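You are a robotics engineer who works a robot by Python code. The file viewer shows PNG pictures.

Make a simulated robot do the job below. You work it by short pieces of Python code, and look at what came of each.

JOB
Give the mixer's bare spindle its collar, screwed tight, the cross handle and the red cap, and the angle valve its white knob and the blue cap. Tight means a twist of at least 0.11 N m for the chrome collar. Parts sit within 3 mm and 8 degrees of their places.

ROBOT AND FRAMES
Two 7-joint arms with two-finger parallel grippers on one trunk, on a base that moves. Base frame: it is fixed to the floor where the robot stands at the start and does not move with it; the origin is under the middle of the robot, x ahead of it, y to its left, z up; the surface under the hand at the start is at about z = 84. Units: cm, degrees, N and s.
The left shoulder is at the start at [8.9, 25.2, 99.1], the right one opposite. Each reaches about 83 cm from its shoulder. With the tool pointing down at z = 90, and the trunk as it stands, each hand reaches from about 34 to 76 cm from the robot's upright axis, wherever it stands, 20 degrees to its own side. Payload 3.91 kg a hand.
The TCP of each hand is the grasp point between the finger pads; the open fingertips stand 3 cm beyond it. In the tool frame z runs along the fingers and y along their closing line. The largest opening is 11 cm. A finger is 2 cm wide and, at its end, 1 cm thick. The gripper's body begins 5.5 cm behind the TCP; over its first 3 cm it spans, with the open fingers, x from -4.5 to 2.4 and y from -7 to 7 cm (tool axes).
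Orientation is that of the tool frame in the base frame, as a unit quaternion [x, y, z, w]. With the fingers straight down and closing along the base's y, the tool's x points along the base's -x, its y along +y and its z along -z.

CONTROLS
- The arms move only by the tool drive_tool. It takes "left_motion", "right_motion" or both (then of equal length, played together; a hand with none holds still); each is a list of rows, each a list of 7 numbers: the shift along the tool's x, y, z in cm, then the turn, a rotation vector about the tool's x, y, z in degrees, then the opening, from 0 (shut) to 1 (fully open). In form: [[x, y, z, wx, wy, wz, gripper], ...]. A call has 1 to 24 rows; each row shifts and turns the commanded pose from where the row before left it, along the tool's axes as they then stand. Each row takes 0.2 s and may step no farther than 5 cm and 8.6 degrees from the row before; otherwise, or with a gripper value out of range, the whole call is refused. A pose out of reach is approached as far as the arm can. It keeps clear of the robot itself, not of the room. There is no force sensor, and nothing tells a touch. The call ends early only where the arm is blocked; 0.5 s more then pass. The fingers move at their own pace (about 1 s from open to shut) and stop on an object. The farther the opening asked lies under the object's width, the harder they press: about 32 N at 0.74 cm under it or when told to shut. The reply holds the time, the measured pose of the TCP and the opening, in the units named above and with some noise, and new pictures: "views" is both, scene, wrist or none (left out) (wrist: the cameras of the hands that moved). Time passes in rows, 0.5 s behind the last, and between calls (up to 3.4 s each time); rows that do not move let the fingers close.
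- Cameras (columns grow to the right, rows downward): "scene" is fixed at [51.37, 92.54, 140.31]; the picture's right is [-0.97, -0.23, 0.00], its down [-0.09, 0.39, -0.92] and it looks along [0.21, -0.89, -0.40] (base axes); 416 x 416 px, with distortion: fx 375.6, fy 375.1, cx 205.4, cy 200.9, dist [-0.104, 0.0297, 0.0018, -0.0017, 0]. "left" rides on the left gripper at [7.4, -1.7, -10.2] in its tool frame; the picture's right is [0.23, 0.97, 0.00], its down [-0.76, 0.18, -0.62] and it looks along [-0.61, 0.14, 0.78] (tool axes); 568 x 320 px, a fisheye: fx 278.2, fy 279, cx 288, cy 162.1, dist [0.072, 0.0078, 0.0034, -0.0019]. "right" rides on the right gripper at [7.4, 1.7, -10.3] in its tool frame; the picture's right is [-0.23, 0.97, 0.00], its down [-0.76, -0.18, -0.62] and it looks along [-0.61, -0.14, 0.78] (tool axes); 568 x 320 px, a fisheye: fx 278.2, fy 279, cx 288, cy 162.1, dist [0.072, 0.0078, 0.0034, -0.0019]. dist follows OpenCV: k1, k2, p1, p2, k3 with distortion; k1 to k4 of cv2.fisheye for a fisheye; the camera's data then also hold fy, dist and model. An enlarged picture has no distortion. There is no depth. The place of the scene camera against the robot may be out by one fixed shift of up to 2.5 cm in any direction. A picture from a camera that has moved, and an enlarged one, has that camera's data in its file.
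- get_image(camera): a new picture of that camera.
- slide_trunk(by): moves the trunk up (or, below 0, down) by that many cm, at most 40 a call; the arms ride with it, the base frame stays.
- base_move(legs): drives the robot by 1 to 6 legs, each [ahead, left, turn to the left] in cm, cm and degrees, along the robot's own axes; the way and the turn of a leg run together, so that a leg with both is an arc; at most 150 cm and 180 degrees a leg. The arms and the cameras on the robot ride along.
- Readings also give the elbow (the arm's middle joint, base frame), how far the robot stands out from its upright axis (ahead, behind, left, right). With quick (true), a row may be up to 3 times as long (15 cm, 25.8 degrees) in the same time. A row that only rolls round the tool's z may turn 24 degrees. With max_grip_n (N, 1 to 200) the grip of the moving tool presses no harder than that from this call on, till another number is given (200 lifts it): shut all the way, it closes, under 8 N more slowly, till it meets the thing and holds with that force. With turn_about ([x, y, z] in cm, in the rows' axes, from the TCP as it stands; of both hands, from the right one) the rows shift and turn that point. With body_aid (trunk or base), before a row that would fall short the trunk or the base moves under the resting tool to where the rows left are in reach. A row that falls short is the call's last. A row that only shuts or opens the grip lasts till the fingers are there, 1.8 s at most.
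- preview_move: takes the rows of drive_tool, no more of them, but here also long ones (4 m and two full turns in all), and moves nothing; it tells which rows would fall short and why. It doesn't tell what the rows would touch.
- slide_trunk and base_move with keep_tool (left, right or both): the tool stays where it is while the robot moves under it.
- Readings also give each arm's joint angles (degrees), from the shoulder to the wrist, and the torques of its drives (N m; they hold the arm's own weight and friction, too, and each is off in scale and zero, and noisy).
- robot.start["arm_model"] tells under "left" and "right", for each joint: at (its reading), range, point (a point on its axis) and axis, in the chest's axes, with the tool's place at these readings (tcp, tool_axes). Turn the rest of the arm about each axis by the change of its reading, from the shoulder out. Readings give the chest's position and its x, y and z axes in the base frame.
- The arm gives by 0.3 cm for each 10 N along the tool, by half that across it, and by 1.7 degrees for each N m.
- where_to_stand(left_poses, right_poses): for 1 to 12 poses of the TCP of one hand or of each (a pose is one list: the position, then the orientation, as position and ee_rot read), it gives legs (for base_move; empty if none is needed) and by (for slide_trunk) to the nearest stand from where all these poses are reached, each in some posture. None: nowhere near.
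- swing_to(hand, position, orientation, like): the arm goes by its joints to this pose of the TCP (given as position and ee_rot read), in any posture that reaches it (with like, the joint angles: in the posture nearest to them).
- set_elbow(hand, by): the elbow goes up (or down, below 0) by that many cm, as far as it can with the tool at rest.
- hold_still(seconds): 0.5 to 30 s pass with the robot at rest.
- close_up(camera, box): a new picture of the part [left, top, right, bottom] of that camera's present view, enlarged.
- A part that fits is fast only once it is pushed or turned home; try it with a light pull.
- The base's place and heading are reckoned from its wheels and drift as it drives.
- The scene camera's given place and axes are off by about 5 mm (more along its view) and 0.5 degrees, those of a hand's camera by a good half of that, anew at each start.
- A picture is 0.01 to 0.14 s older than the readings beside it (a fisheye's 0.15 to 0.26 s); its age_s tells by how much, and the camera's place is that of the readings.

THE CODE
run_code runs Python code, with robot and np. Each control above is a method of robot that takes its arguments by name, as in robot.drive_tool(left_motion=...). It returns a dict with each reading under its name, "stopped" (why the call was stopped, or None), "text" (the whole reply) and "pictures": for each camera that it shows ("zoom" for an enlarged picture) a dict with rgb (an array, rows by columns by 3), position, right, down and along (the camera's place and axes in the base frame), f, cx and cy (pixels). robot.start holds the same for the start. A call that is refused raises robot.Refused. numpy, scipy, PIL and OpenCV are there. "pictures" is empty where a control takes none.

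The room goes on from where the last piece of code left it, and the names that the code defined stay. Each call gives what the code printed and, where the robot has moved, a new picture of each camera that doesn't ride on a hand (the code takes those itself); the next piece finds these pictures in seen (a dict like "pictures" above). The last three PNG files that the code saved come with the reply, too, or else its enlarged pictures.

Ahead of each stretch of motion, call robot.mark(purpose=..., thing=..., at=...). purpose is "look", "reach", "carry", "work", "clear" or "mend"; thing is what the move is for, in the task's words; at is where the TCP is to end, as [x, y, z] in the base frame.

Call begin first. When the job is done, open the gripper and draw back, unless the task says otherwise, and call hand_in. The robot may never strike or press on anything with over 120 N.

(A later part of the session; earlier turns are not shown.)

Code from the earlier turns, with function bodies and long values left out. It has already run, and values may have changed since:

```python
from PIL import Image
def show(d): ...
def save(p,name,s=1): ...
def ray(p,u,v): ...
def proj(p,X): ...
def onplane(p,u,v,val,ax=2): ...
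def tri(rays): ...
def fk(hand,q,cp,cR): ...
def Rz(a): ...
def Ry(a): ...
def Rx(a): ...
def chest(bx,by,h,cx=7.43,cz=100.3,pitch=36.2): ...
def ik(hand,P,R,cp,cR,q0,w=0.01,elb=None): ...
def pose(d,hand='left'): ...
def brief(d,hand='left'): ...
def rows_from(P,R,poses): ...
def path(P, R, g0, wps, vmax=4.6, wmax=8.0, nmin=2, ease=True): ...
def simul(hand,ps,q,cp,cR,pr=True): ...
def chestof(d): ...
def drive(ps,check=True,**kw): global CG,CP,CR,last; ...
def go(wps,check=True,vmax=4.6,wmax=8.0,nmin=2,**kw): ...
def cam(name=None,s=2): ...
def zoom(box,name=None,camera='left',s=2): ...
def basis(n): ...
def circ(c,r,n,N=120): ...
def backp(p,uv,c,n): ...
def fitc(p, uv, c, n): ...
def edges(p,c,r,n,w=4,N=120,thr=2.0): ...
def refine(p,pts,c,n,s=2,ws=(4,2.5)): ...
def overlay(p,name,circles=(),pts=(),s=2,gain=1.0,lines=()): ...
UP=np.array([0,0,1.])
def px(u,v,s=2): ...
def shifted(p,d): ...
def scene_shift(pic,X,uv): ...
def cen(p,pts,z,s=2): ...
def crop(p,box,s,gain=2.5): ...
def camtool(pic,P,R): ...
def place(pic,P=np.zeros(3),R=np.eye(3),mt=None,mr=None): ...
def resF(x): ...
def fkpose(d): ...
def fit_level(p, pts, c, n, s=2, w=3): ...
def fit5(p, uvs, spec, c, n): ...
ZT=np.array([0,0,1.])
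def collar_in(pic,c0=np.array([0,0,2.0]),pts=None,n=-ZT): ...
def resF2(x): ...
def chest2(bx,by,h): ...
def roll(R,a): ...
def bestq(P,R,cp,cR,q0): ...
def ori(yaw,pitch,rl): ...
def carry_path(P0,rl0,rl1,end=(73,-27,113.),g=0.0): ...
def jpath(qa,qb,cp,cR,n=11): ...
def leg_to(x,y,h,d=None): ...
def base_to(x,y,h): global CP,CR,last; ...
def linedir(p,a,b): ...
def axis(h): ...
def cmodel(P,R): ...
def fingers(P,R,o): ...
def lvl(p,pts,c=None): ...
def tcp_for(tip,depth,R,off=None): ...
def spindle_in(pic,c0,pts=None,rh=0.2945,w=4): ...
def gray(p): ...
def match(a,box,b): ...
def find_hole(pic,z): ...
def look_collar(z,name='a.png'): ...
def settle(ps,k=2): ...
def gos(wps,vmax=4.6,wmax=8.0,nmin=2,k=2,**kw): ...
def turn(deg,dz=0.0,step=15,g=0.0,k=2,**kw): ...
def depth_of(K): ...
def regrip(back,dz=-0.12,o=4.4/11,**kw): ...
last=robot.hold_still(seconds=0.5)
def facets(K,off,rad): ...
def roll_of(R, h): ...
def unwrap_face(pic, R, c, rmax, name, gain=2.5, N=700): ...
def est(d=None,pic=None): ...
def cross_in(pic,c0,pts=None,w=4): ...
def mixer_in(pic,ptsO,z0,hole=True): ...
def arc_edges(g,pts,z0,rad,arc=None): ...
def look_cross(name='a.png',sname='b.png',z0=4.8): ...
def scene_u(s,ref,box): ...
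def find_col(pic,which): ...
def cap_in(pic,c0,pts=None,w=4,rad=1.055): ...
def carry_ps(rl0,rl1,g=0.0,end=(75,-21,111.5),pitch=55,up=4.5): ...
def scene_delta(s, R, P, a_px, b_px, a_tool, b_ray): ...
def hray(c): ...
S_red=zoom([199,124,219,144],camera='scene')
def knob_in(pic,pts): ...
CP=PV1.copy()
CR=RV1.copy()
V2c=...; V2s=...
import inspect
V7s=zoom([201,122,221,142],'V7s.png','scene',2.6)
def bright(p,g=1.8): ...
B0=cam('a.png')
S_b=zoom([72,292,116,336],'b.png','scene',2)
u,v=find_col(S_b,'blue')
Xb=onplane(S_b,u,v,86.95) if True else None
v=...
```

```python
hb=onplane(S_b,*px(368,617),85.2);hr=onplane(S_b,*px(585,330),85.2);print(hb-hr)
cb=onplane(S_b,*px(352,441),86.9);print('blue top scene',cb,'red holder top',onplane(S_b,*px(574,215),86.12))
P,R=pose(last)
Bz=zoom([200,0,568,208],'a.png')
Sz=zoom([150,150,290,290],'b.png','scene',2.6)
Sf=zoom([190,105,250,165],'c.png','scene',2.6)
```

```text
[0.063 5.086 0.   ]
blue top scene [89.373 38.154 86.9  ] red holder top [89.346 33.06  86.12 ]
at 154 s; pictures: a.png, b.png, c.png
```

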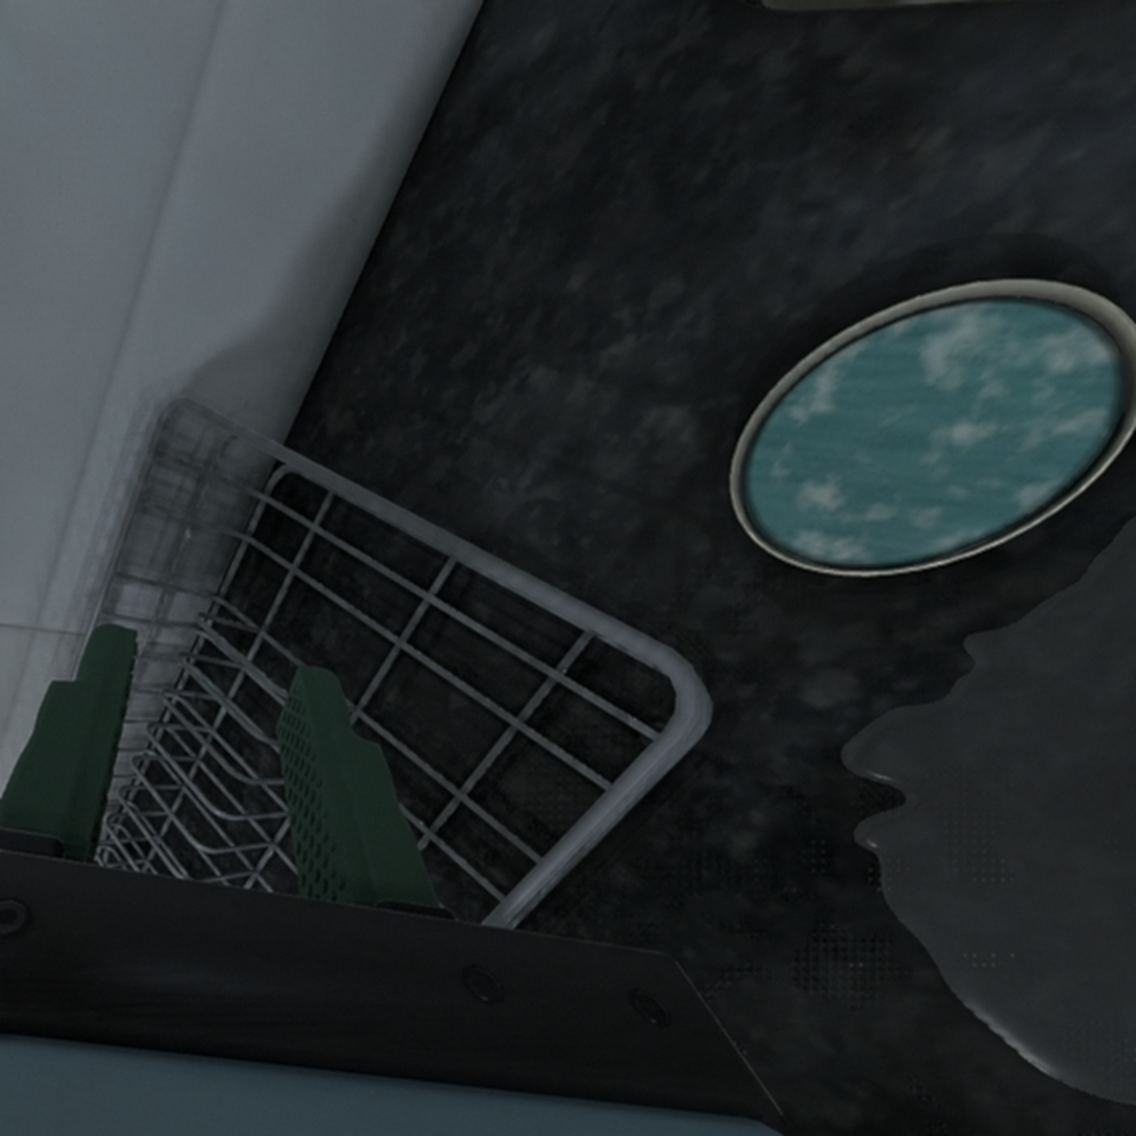

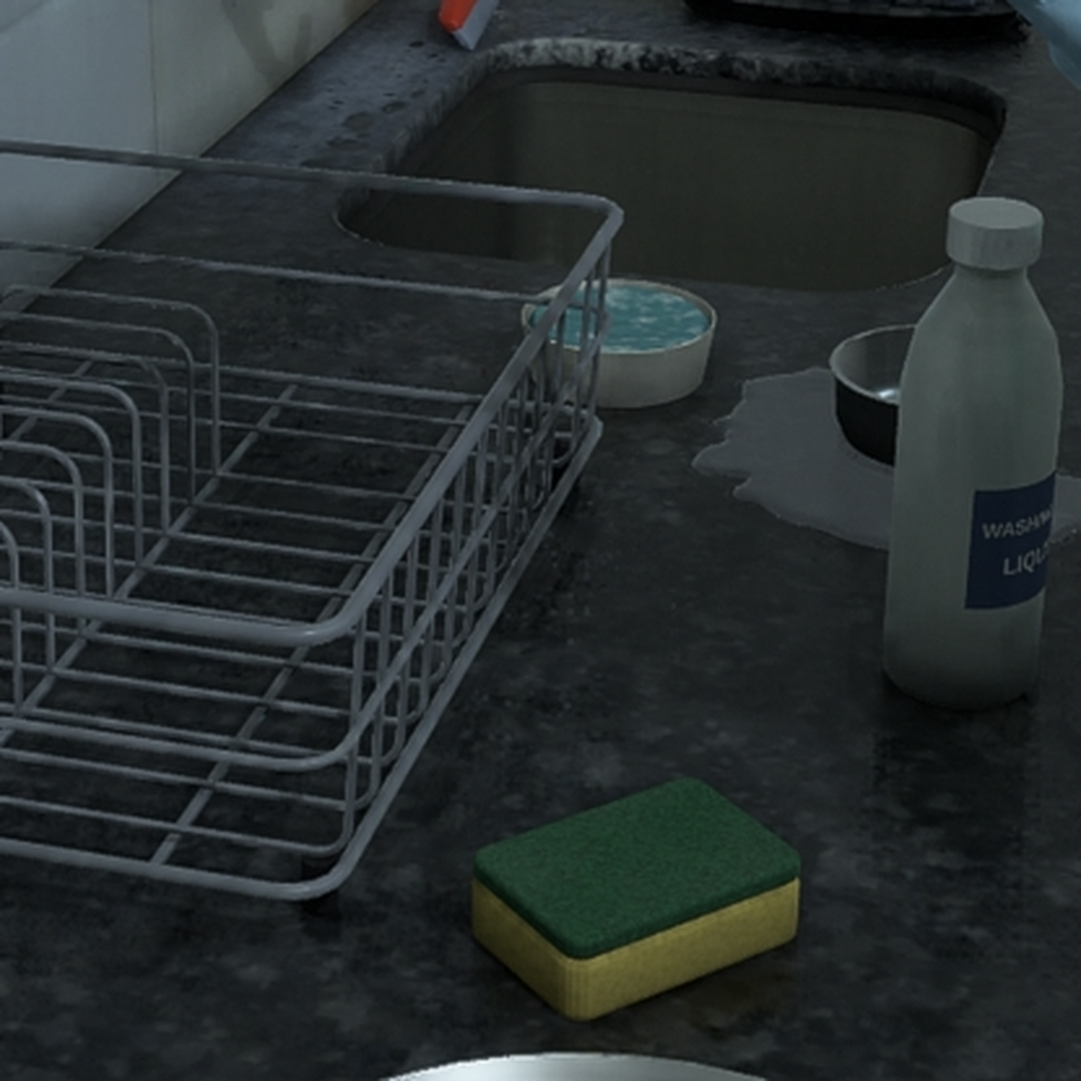

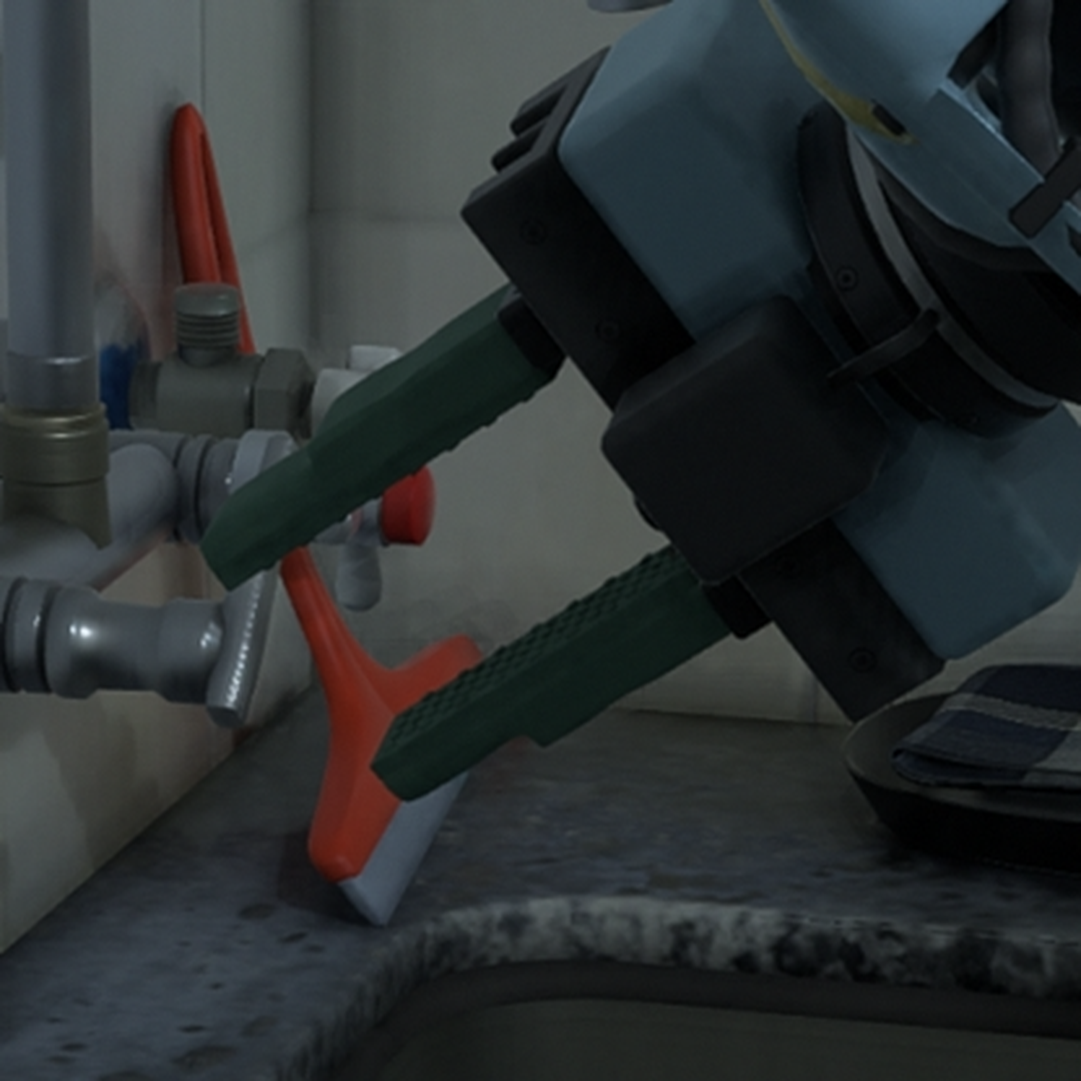

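```python
g=place(Bz,P,R)
hw=linedir(g,px(482,2),px(287,440))-90
sw=linedir(Sz,px(383,2,2.6),px(100,246,2.6))-90
print('wall heading hand',hw,'scene',sw)
a_h=onplane(g,*px(840,755),84.2);a_s=onplane(Sz,*px(693,463,2.6),84.2)
w_h=onplane(g,*px(287,440),84.2);w_s=onplane(Sz,*px(100,246,2.6),84.2)
print(a_h,a_s,w_h,w_s)
dR=Rz(hw-sw)
print('blue in odometry',a_h+dR@(cb-a_s))
```

```text
wall heading hand -3.8887391115257373 scene -3.5138890686104673
[ 65.532 -26.094  84.2  ] [ 67.495 -27.262  84.2  ] [102.113 -29.59   84.2  ] [103.628 -47.739  84.2  ]
blue in odometry [87.838 39.178 86.9  ]
at 154 s; pictures: none, as the robot has not moved
```

```python
robot.mark(purpose='reach',thing='blue cap',at=[87.8,39.1,89.2])
ok=gos([((83,6,108),ori(-3,25,-92),3.7/11),((86.5,28.5,102),ori(0,4,-90),3.5/11),((87.8,39.1,93.6),ori(0,0,-90),3.4/11)])
B1=cam('a.png')
B1c=zoom([238,45,338,145],'b.png')
```

```text
at [87.83 38.84 93.68] err [ 0.03 -0.26  0.08] rot err [ 0.   -0.16 -0.16] open 3.42 q [110.4, 136.3, -90.6, 63.6, -81.0, 86.7, -92.0] tau [-10.17, 3.14, 6.88, -1.08, -0.03, -0.09, -0.01] elbow [57.13, 34.9, 113.83]
at 158 s; pictures: scene, a.png, b.png
```

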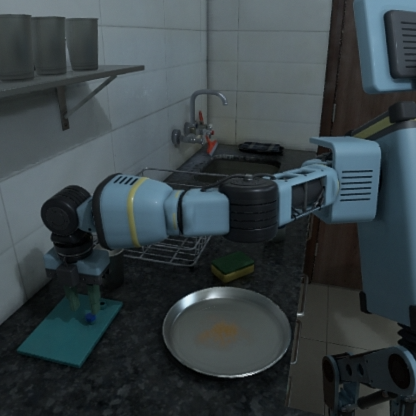

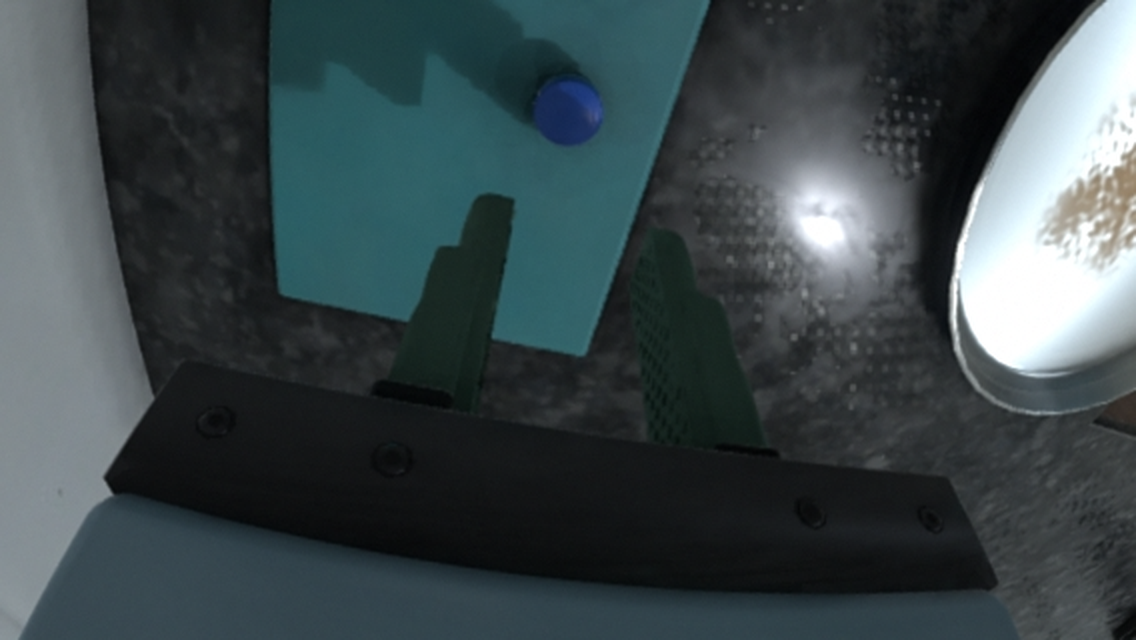

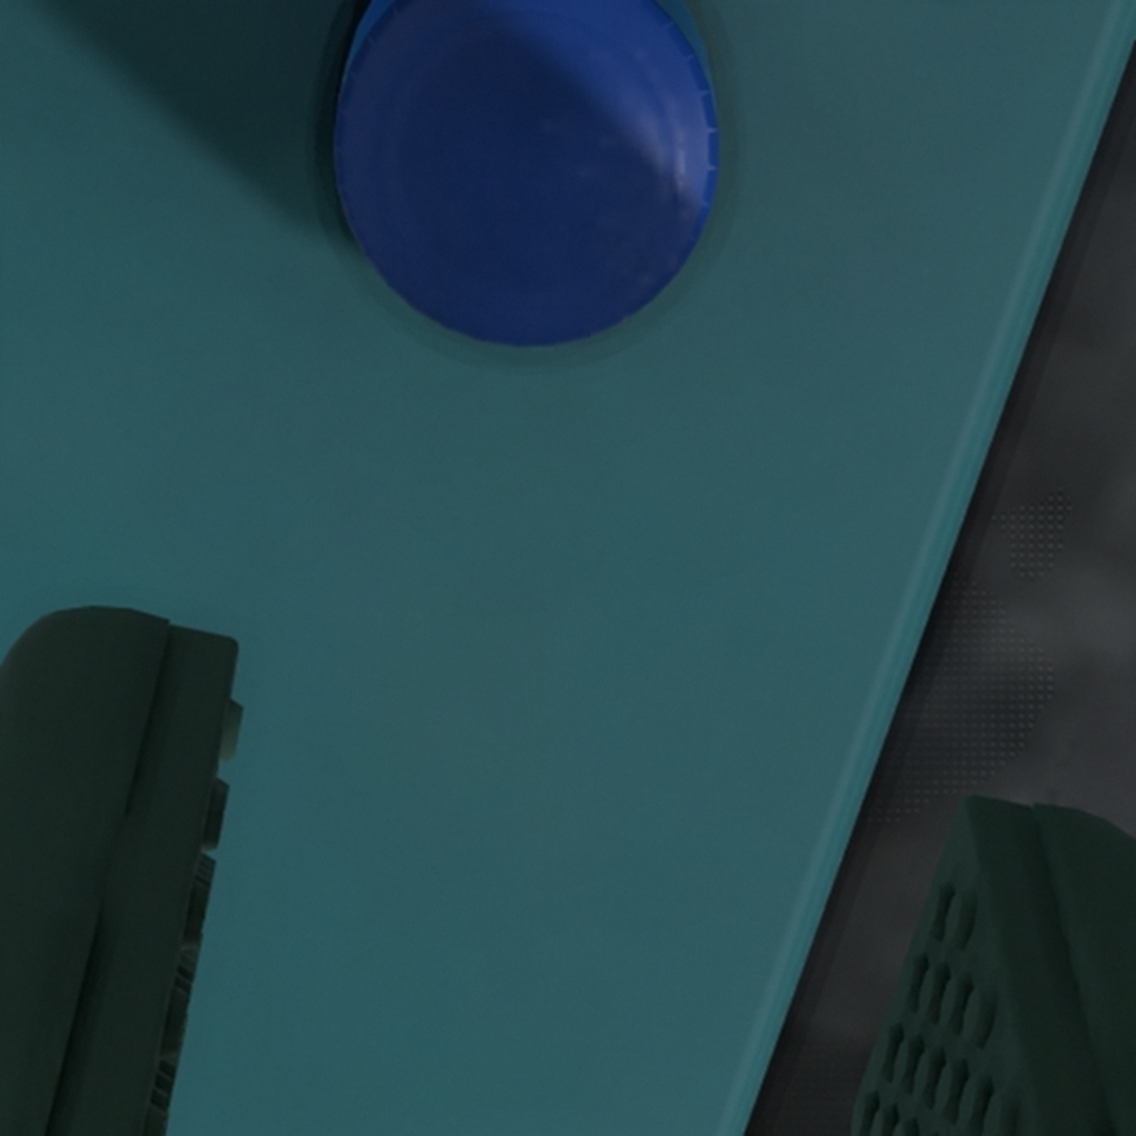

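```python
B1d=zoom([254,25,314,85],'a.png')
P1=est(last,B1d);R1=pose(last)[1]
g=place(B1d,P1,R1)
u,v=find_col(B1d,'blue');X0=onplane(g,u,v,86.87);print(X0)
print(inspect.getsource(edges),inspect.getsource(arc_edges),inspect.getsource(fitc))
# the far half of the outline is the top rim
gc=place(B1c,P1,R1)
pts=[(335,140),(350,222),(400,293),(470,337),(530,347),(600,332),(670,281),(708,210),(718,140)]
c,r_,e=fitc(gc,[px(*q) for q in pts],np.array([X0[0],X0[1],86.87]),UP);print(c,r_,e)
overlay(g,'b.png',[(c,r_,UP),(c-[0,0,0.75],r_,UP)],gain=1.8)
print('tool',R1.T@(c-P1),P1)
```

```text
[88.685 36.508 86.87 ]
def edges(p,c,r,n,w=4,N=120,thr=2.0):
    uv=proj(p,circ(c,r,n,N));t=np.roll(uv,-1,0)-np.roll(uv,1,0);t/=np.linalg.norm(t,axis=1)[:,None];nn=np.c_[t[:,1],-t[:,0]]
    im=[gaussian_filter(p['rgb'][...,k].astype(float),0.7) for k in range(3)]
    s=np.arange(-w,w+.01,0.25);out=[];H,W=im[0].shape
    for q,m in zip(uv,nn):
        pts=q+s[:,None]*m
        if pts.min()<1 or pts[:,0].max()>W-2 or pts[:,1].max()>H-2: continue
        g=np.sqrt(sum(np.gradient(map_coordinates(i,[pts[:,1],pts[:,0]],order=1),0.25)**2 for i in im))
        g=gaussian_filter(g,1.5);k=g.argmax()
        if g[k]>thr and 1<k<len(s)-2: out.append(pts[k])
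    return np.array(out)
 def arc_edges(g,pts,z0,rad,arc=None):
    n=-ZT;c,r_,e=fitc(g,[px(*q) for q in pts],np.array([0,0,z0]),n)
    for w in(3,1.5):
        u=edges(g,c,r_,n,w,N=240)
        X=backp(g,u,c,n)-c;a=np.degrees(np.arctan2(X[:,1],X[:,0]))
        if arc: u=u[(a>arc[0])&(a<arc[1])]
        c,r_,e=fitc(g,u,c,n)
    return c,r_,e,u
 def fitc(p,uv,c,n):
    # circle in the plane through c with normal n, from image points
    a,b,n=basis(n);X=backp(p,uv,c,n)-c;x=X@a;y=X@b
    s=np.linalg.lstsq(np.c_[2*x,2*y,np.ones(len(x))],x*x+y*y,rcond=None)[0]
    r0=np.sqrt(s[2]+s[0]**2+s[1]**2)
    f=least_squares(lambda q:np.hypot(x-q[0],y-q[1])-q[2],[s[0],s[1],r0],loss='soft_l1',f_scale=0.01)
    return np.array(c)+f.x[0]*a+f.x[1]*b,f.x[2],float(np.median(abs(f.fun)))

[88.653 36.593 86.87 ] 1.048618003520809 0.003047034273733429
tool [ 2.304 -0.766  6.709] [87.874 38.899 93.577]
at 158 s; pictures: a.png, b.png
```

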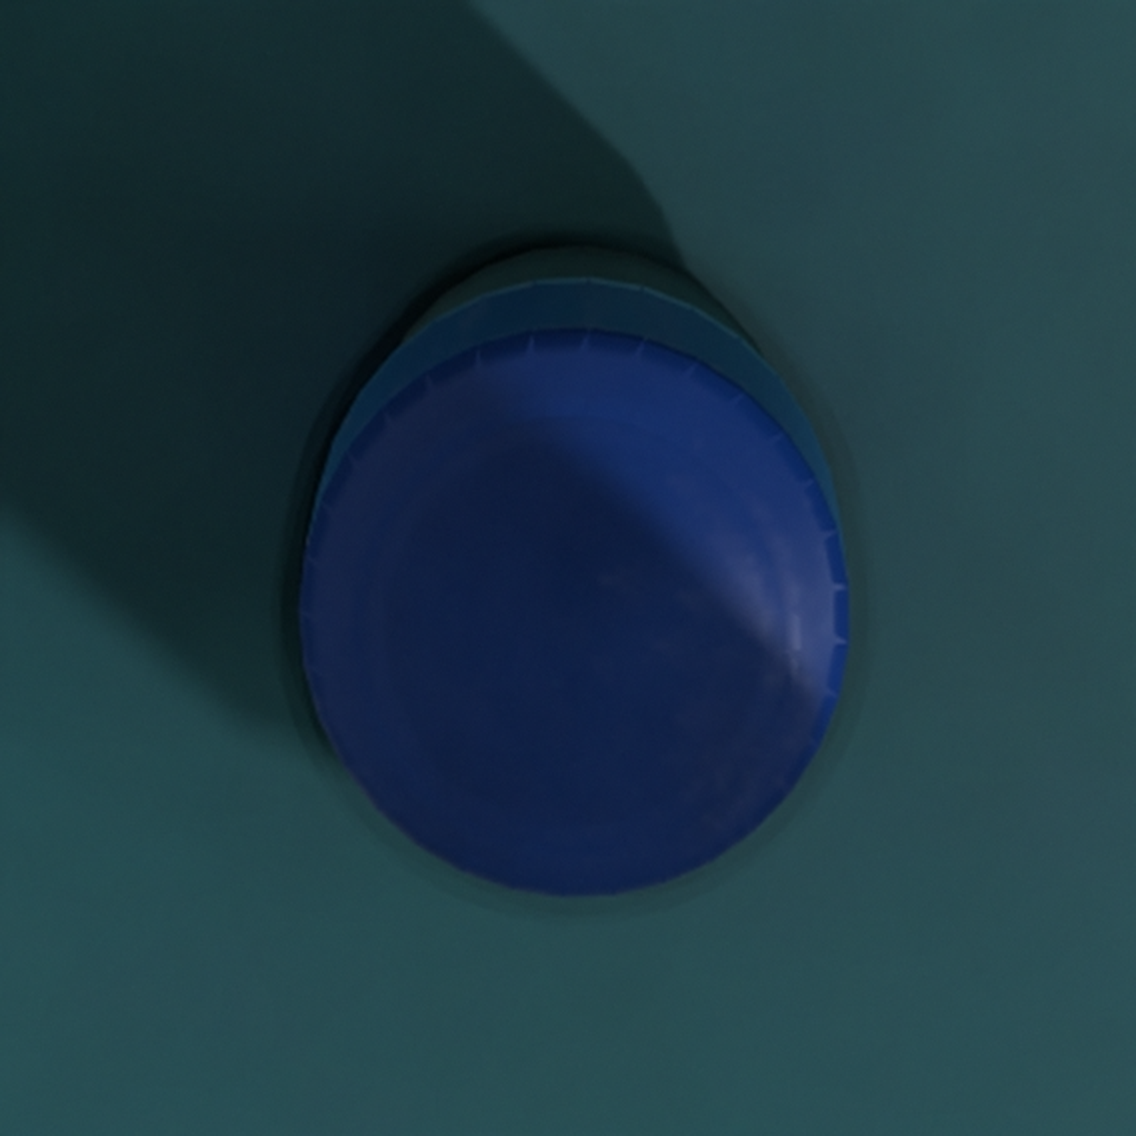

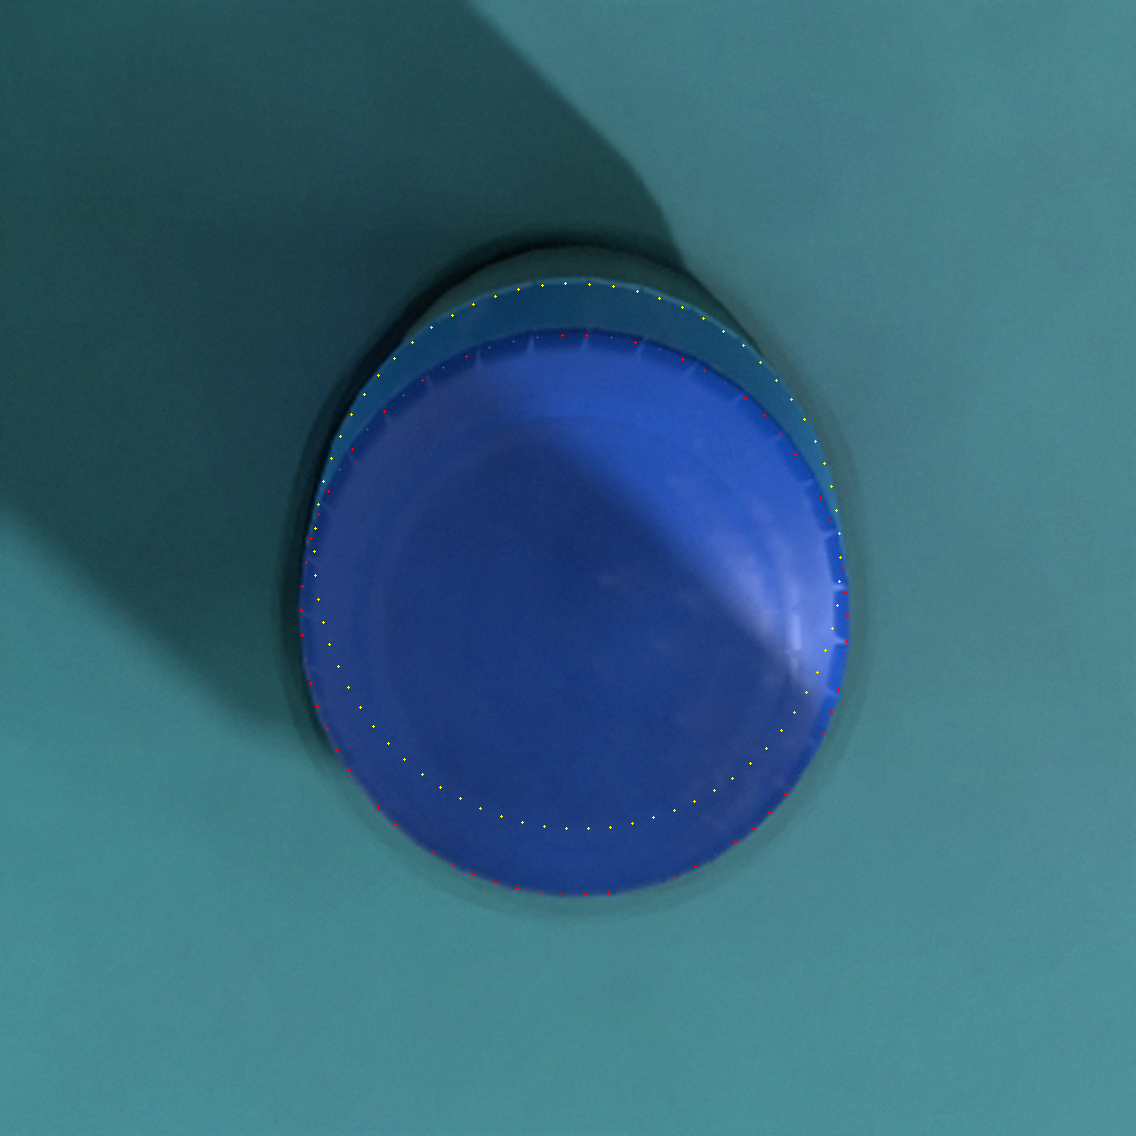

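```python
BC=np.array([88.65,36.58,86.87])
robot.mark(purpose='reach',thing='blue cap',at=[88.65,36.58,89.22])
Rg=ori(0,0,-90)
gos([((88.62,36.68,91.3),Rg,3.4/11),((88.64,36.58,89.22),Rg,3.4/11)],vmax=2.2)
B2=zoom([244,85,332,173],'a.png')
print(cap_in(B2,[0,0,2.35],rad=1.05,w=12), est(last,B2))
c=cap_in(B2,[0,0,2.35],rad=1.05,w=12)
overlay(place(B2),'b.png',[(c[0],c[1],-ZT)],gain=1.8)
```

```text
at [88.64 36.38 89.31] err [ 0.   -0.2   0.09] rot err [-0.   -0.16 -0.16] open 3.42 q [113.4, 134.4, -96.8, 66.1, -81.6, 81.6, -88.1] tau [-8.89, 2.63, 6.75, -1.15, 0.07, 0.01, -0.06] elbow [58.24, 34.56, 112.13]
(array([0.029, 0.026, 2.35 ]), np.float64(1.082252627330728), 0.005934291136197922, array([ 0.248, -0.024,  1.981])) [88.684 36.461 89.248]
at 160 s; pictures: scene, a.png, b.png
```

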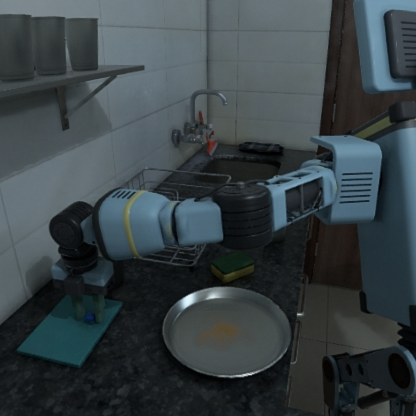

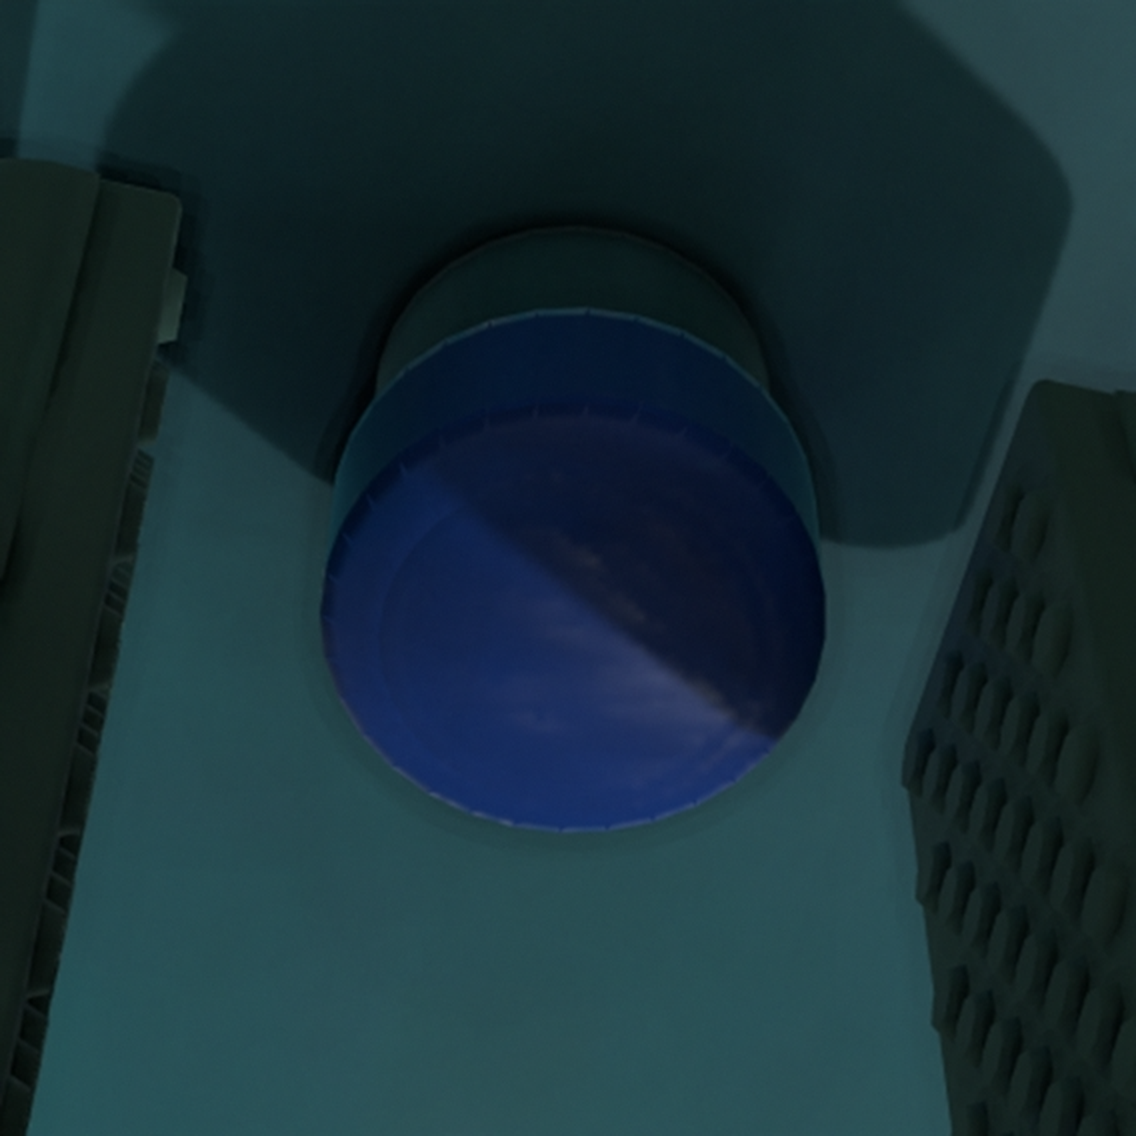

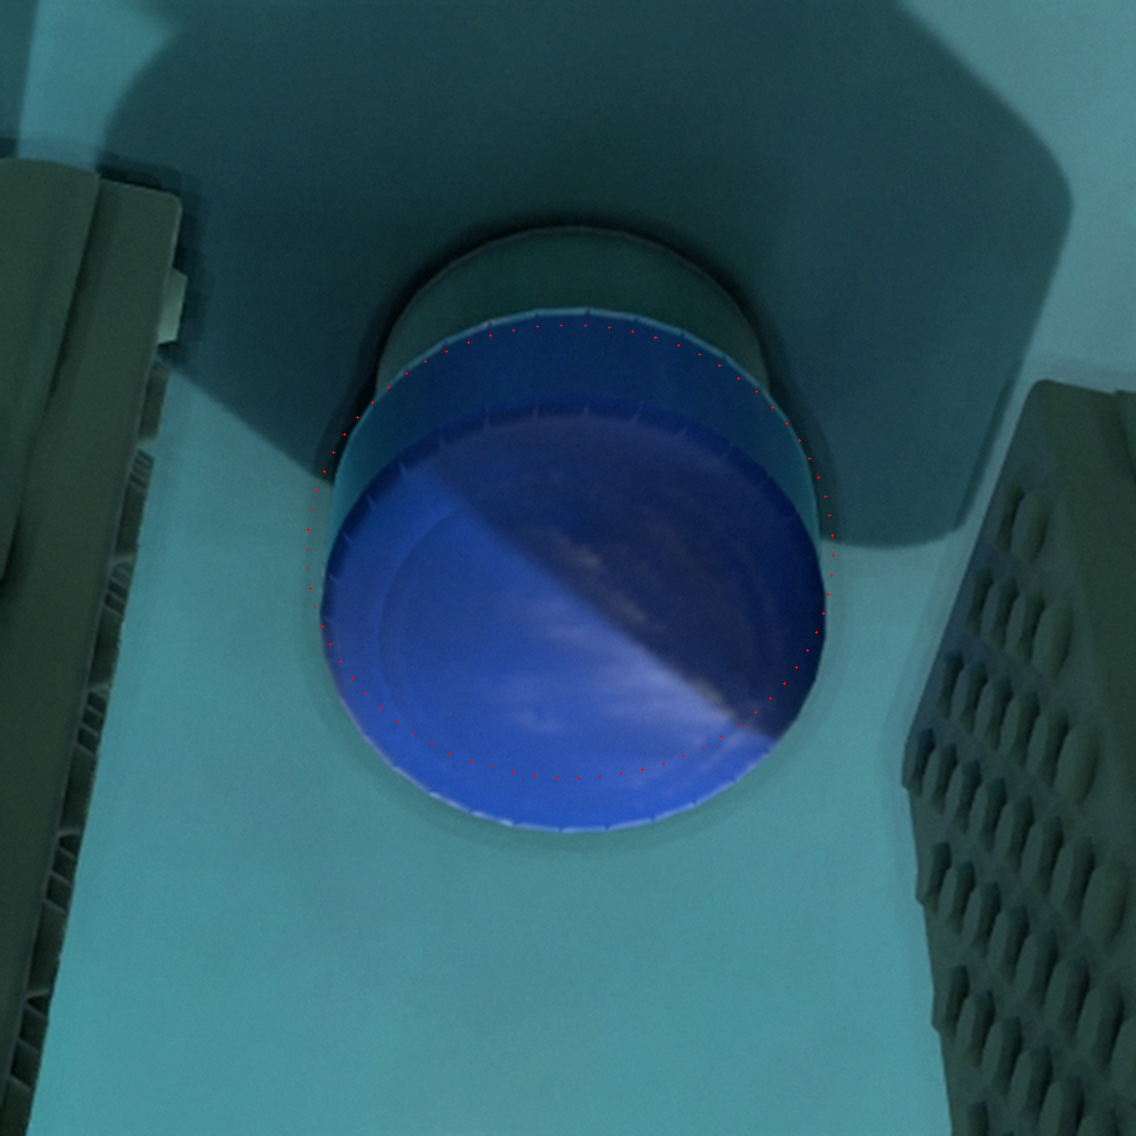

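```python
pts=[(321,620),(338,690),(392,768),(470,812),(565,831),(655,820),(735,782),(800,717),(826,622)]
c,r_,e=fitc(place(B2),[px(*q) for q in pts],np.array([0,0,2.38]),-ZT)
gp=place(B2)['position'];print(c,r_,e,gp+(c-gp)*1.05/r_)
overlay(place(B2),'b.png',[(c,r_,-ZT),(c+[0,0,0.75],r_,-ZT)],gain=1.8)
```

```text
[-0.289  0.117  2.38 ] 1.0565529725773746 0.002160718012717888 [-0.242  0.106  2.303]
at 160 s; pictures: b.png
```

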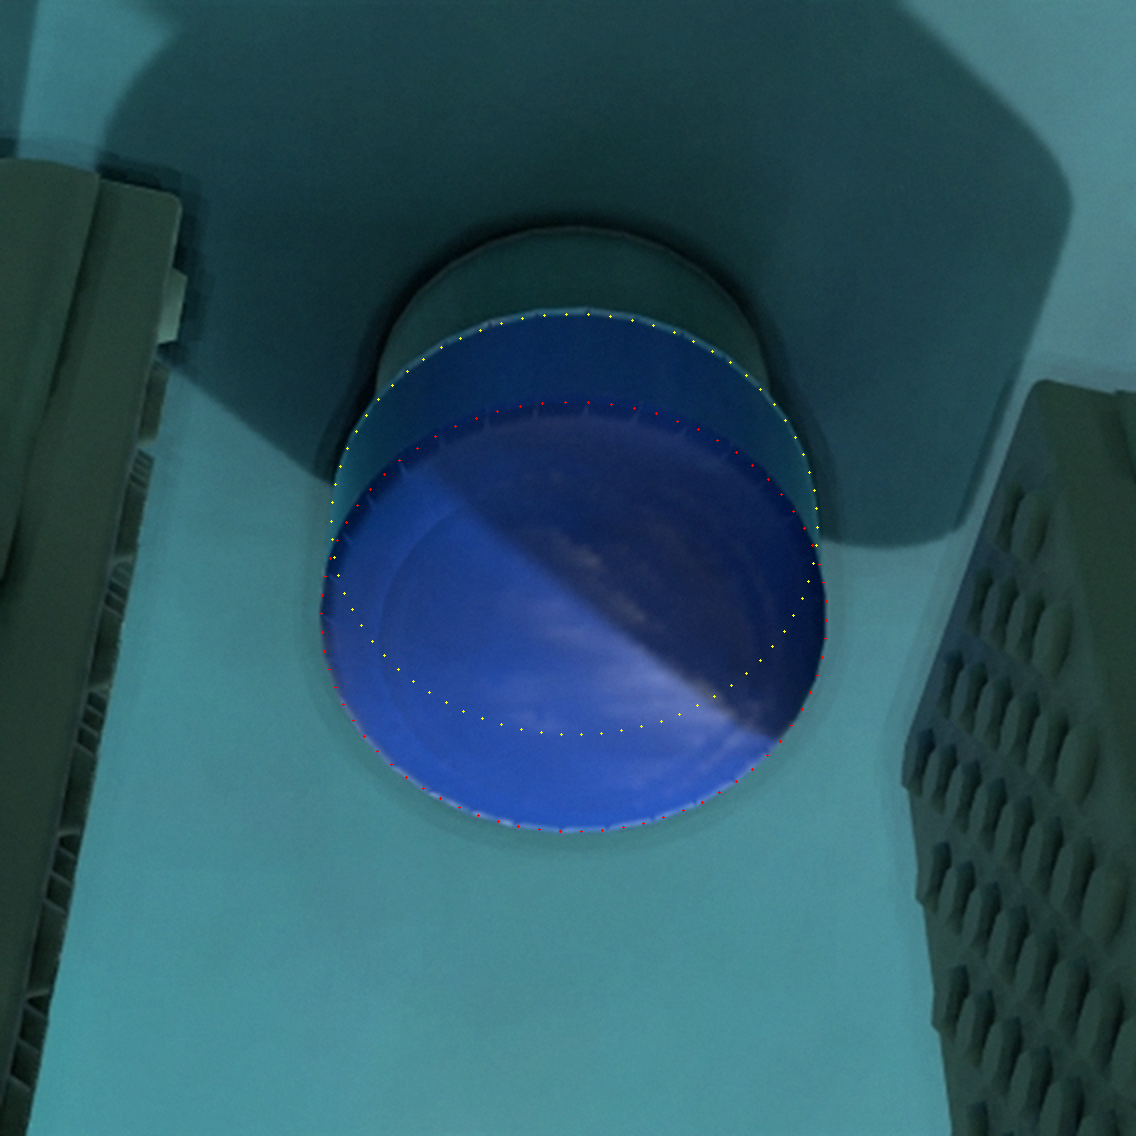

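```python
Pg=CP+CR@np.array([-0.24,0.10,0.0])
drive([(Pg,Rg,2.9/11),(Pg,Rg,0.0),(Pg,Rg,0.0)],max_grip_n=25)
B3=zoom([244,85,332,173],'a.png')
c=cap_in(B3,[0,0,2.33],rad=1.05,w=4);print(c)
overlay(place(B3),'b.png',[(c[0],c[1],-ZT),(c[0]+[0,0,0.75],c[1],-ZT)],gain=1.8)
```

```text
at [88.69 36.72 89.22] err [ 0.15 -0.1   0.  ] rot err [-0.   -0.16 -0.16] open 1.95 q [113.4, 134.5, -96.9, 65.7, -81.5, 81.6, -88.6] tau [-9.19, 2.16, 7.3, -1.25, 0.07, -0.05, -0.09] elbow [58.24, 34.56, 112.13]
(array([0.003, 0.001, 2.33 ]), np.float64(1.0494912614215846), 0.004579590104500486, array([-0.   ,  0.002,  2.336]))
at 161 s; pictures: scene, a.png, b.png
```

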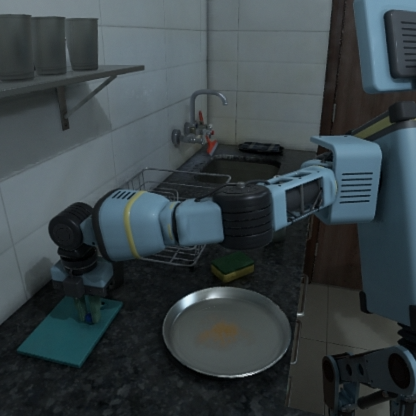

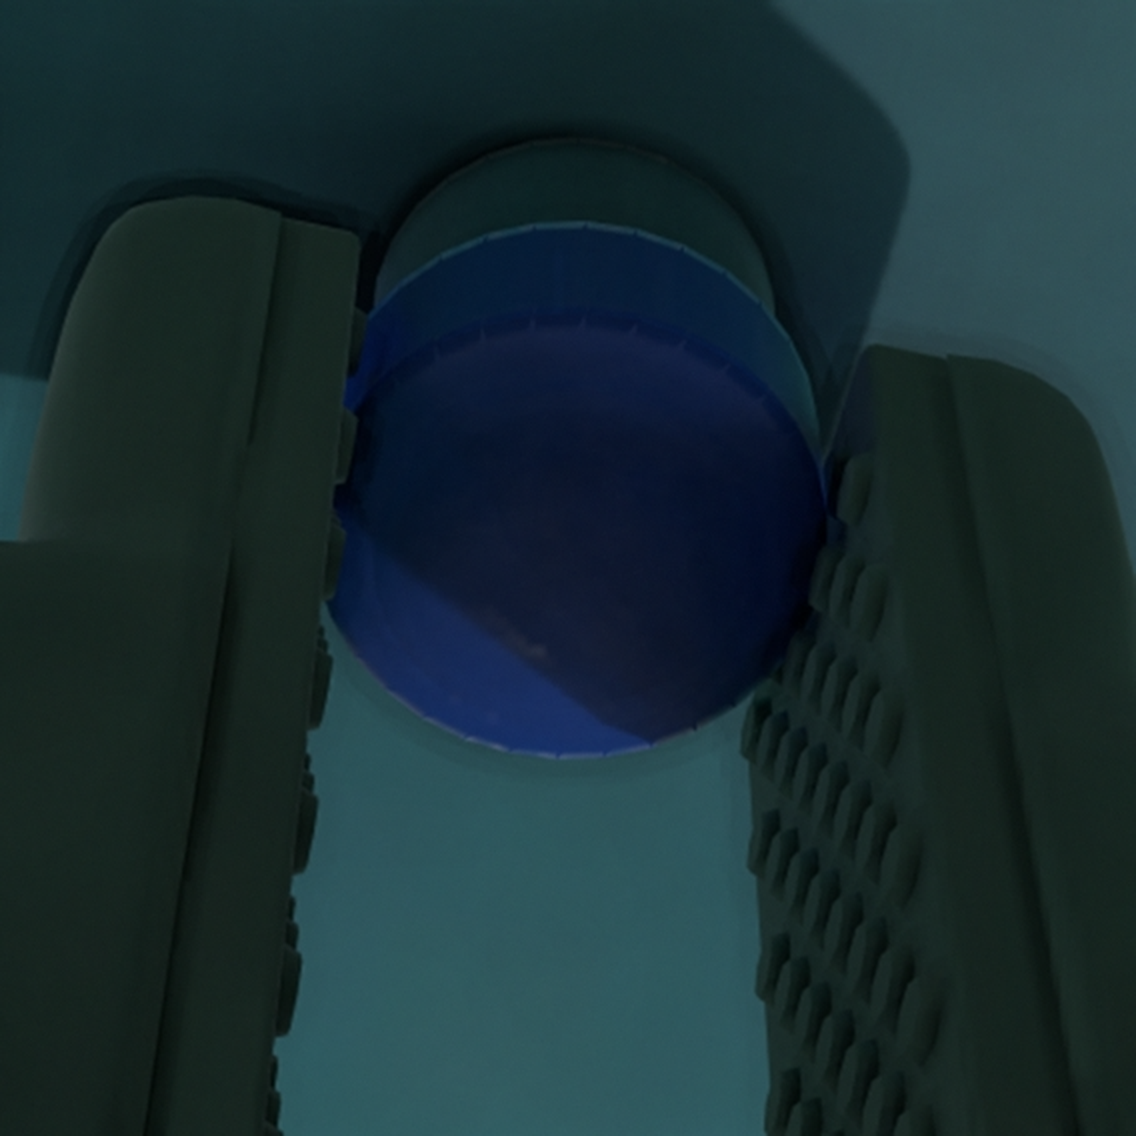

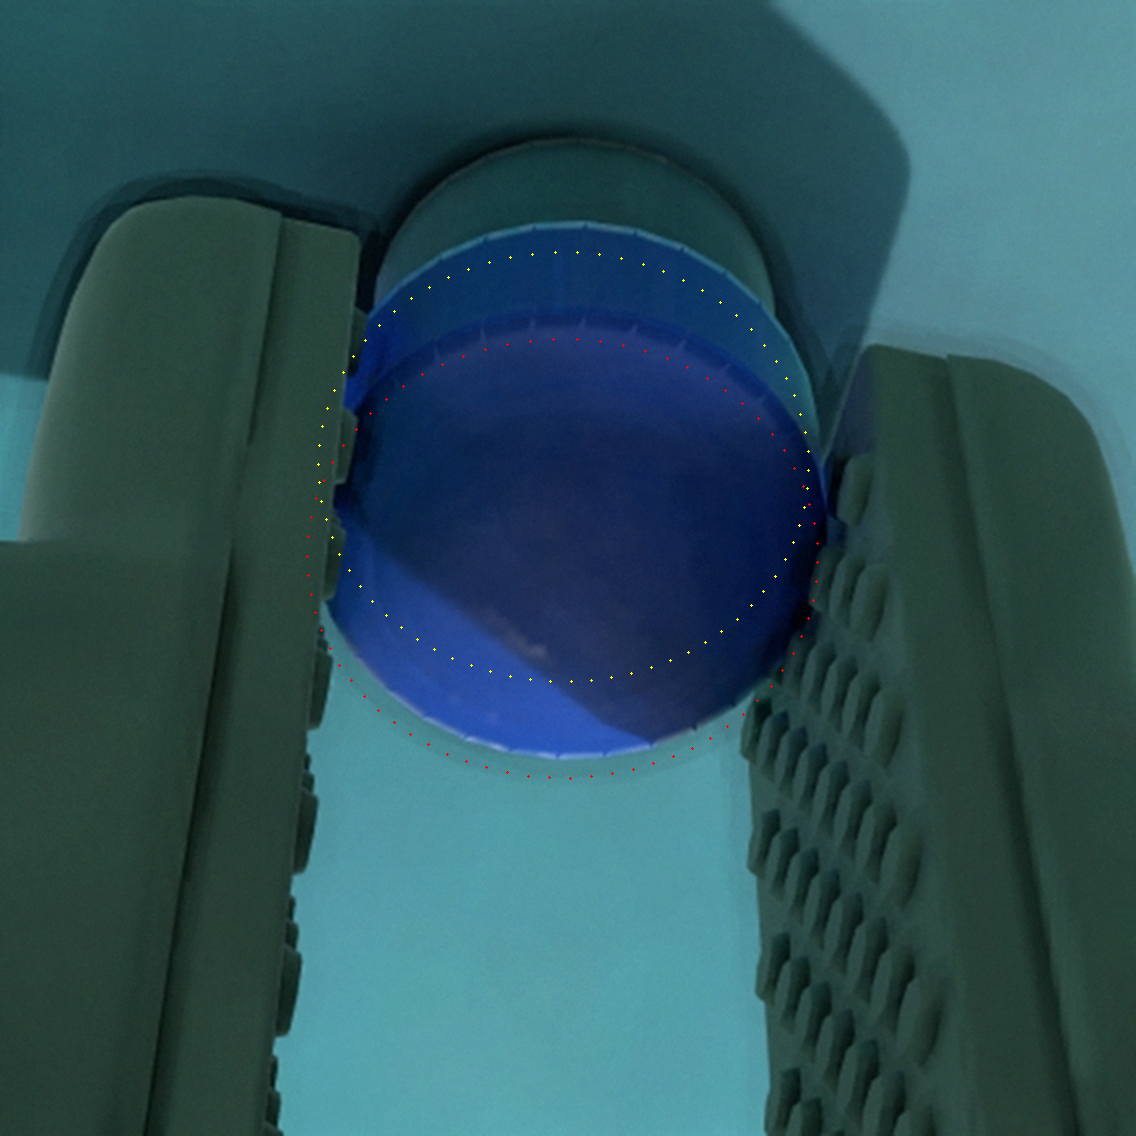

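```python
pts=[(440,341),(530,311),(585,309),(640,315),(730,356),(790,425),(335,620),(385,688),(465,738),(558,758),(650,745),(735,705)]
c,r_,e=fitc(place(B3),[px(*q) for q in pts],np.array([0,0,2.33]),-ZT);print(c,r_,e,gp+(c-gp)*1.05/r_)
robot.mark(purpose='carry',thing='blue cap',at=[86.7,-90.9,97.6])
gos([(CP+[0.06,0,2.2],Rg,0.0)],vmax=1.2)
B4=zoom([244,85,332,173],'a.png')
B4s=zoom([72,292,116,336],'b.png','scene',2)
```

```text
[0.13  0.004 2.33 ] 1.0584307665280042 0.004655183496634296 [ 0.188 -0.009  2.232]
at [88.76 36.81 91.52] err [ 0.16 -0.01  0.1 ] rot err [-0.   -0.16 -0.16] open 1.95 q [112.5, 134.8, -93.5, 65.8, -82.3, 84.3, -88.5] tau [-9.19, 1.69, 7.21, -1.06, 0.05, -0.01, -0.01] elbow [57.9, 34.53, 112.92]
at 162 s; pictures: scene, a.png, b.png
```

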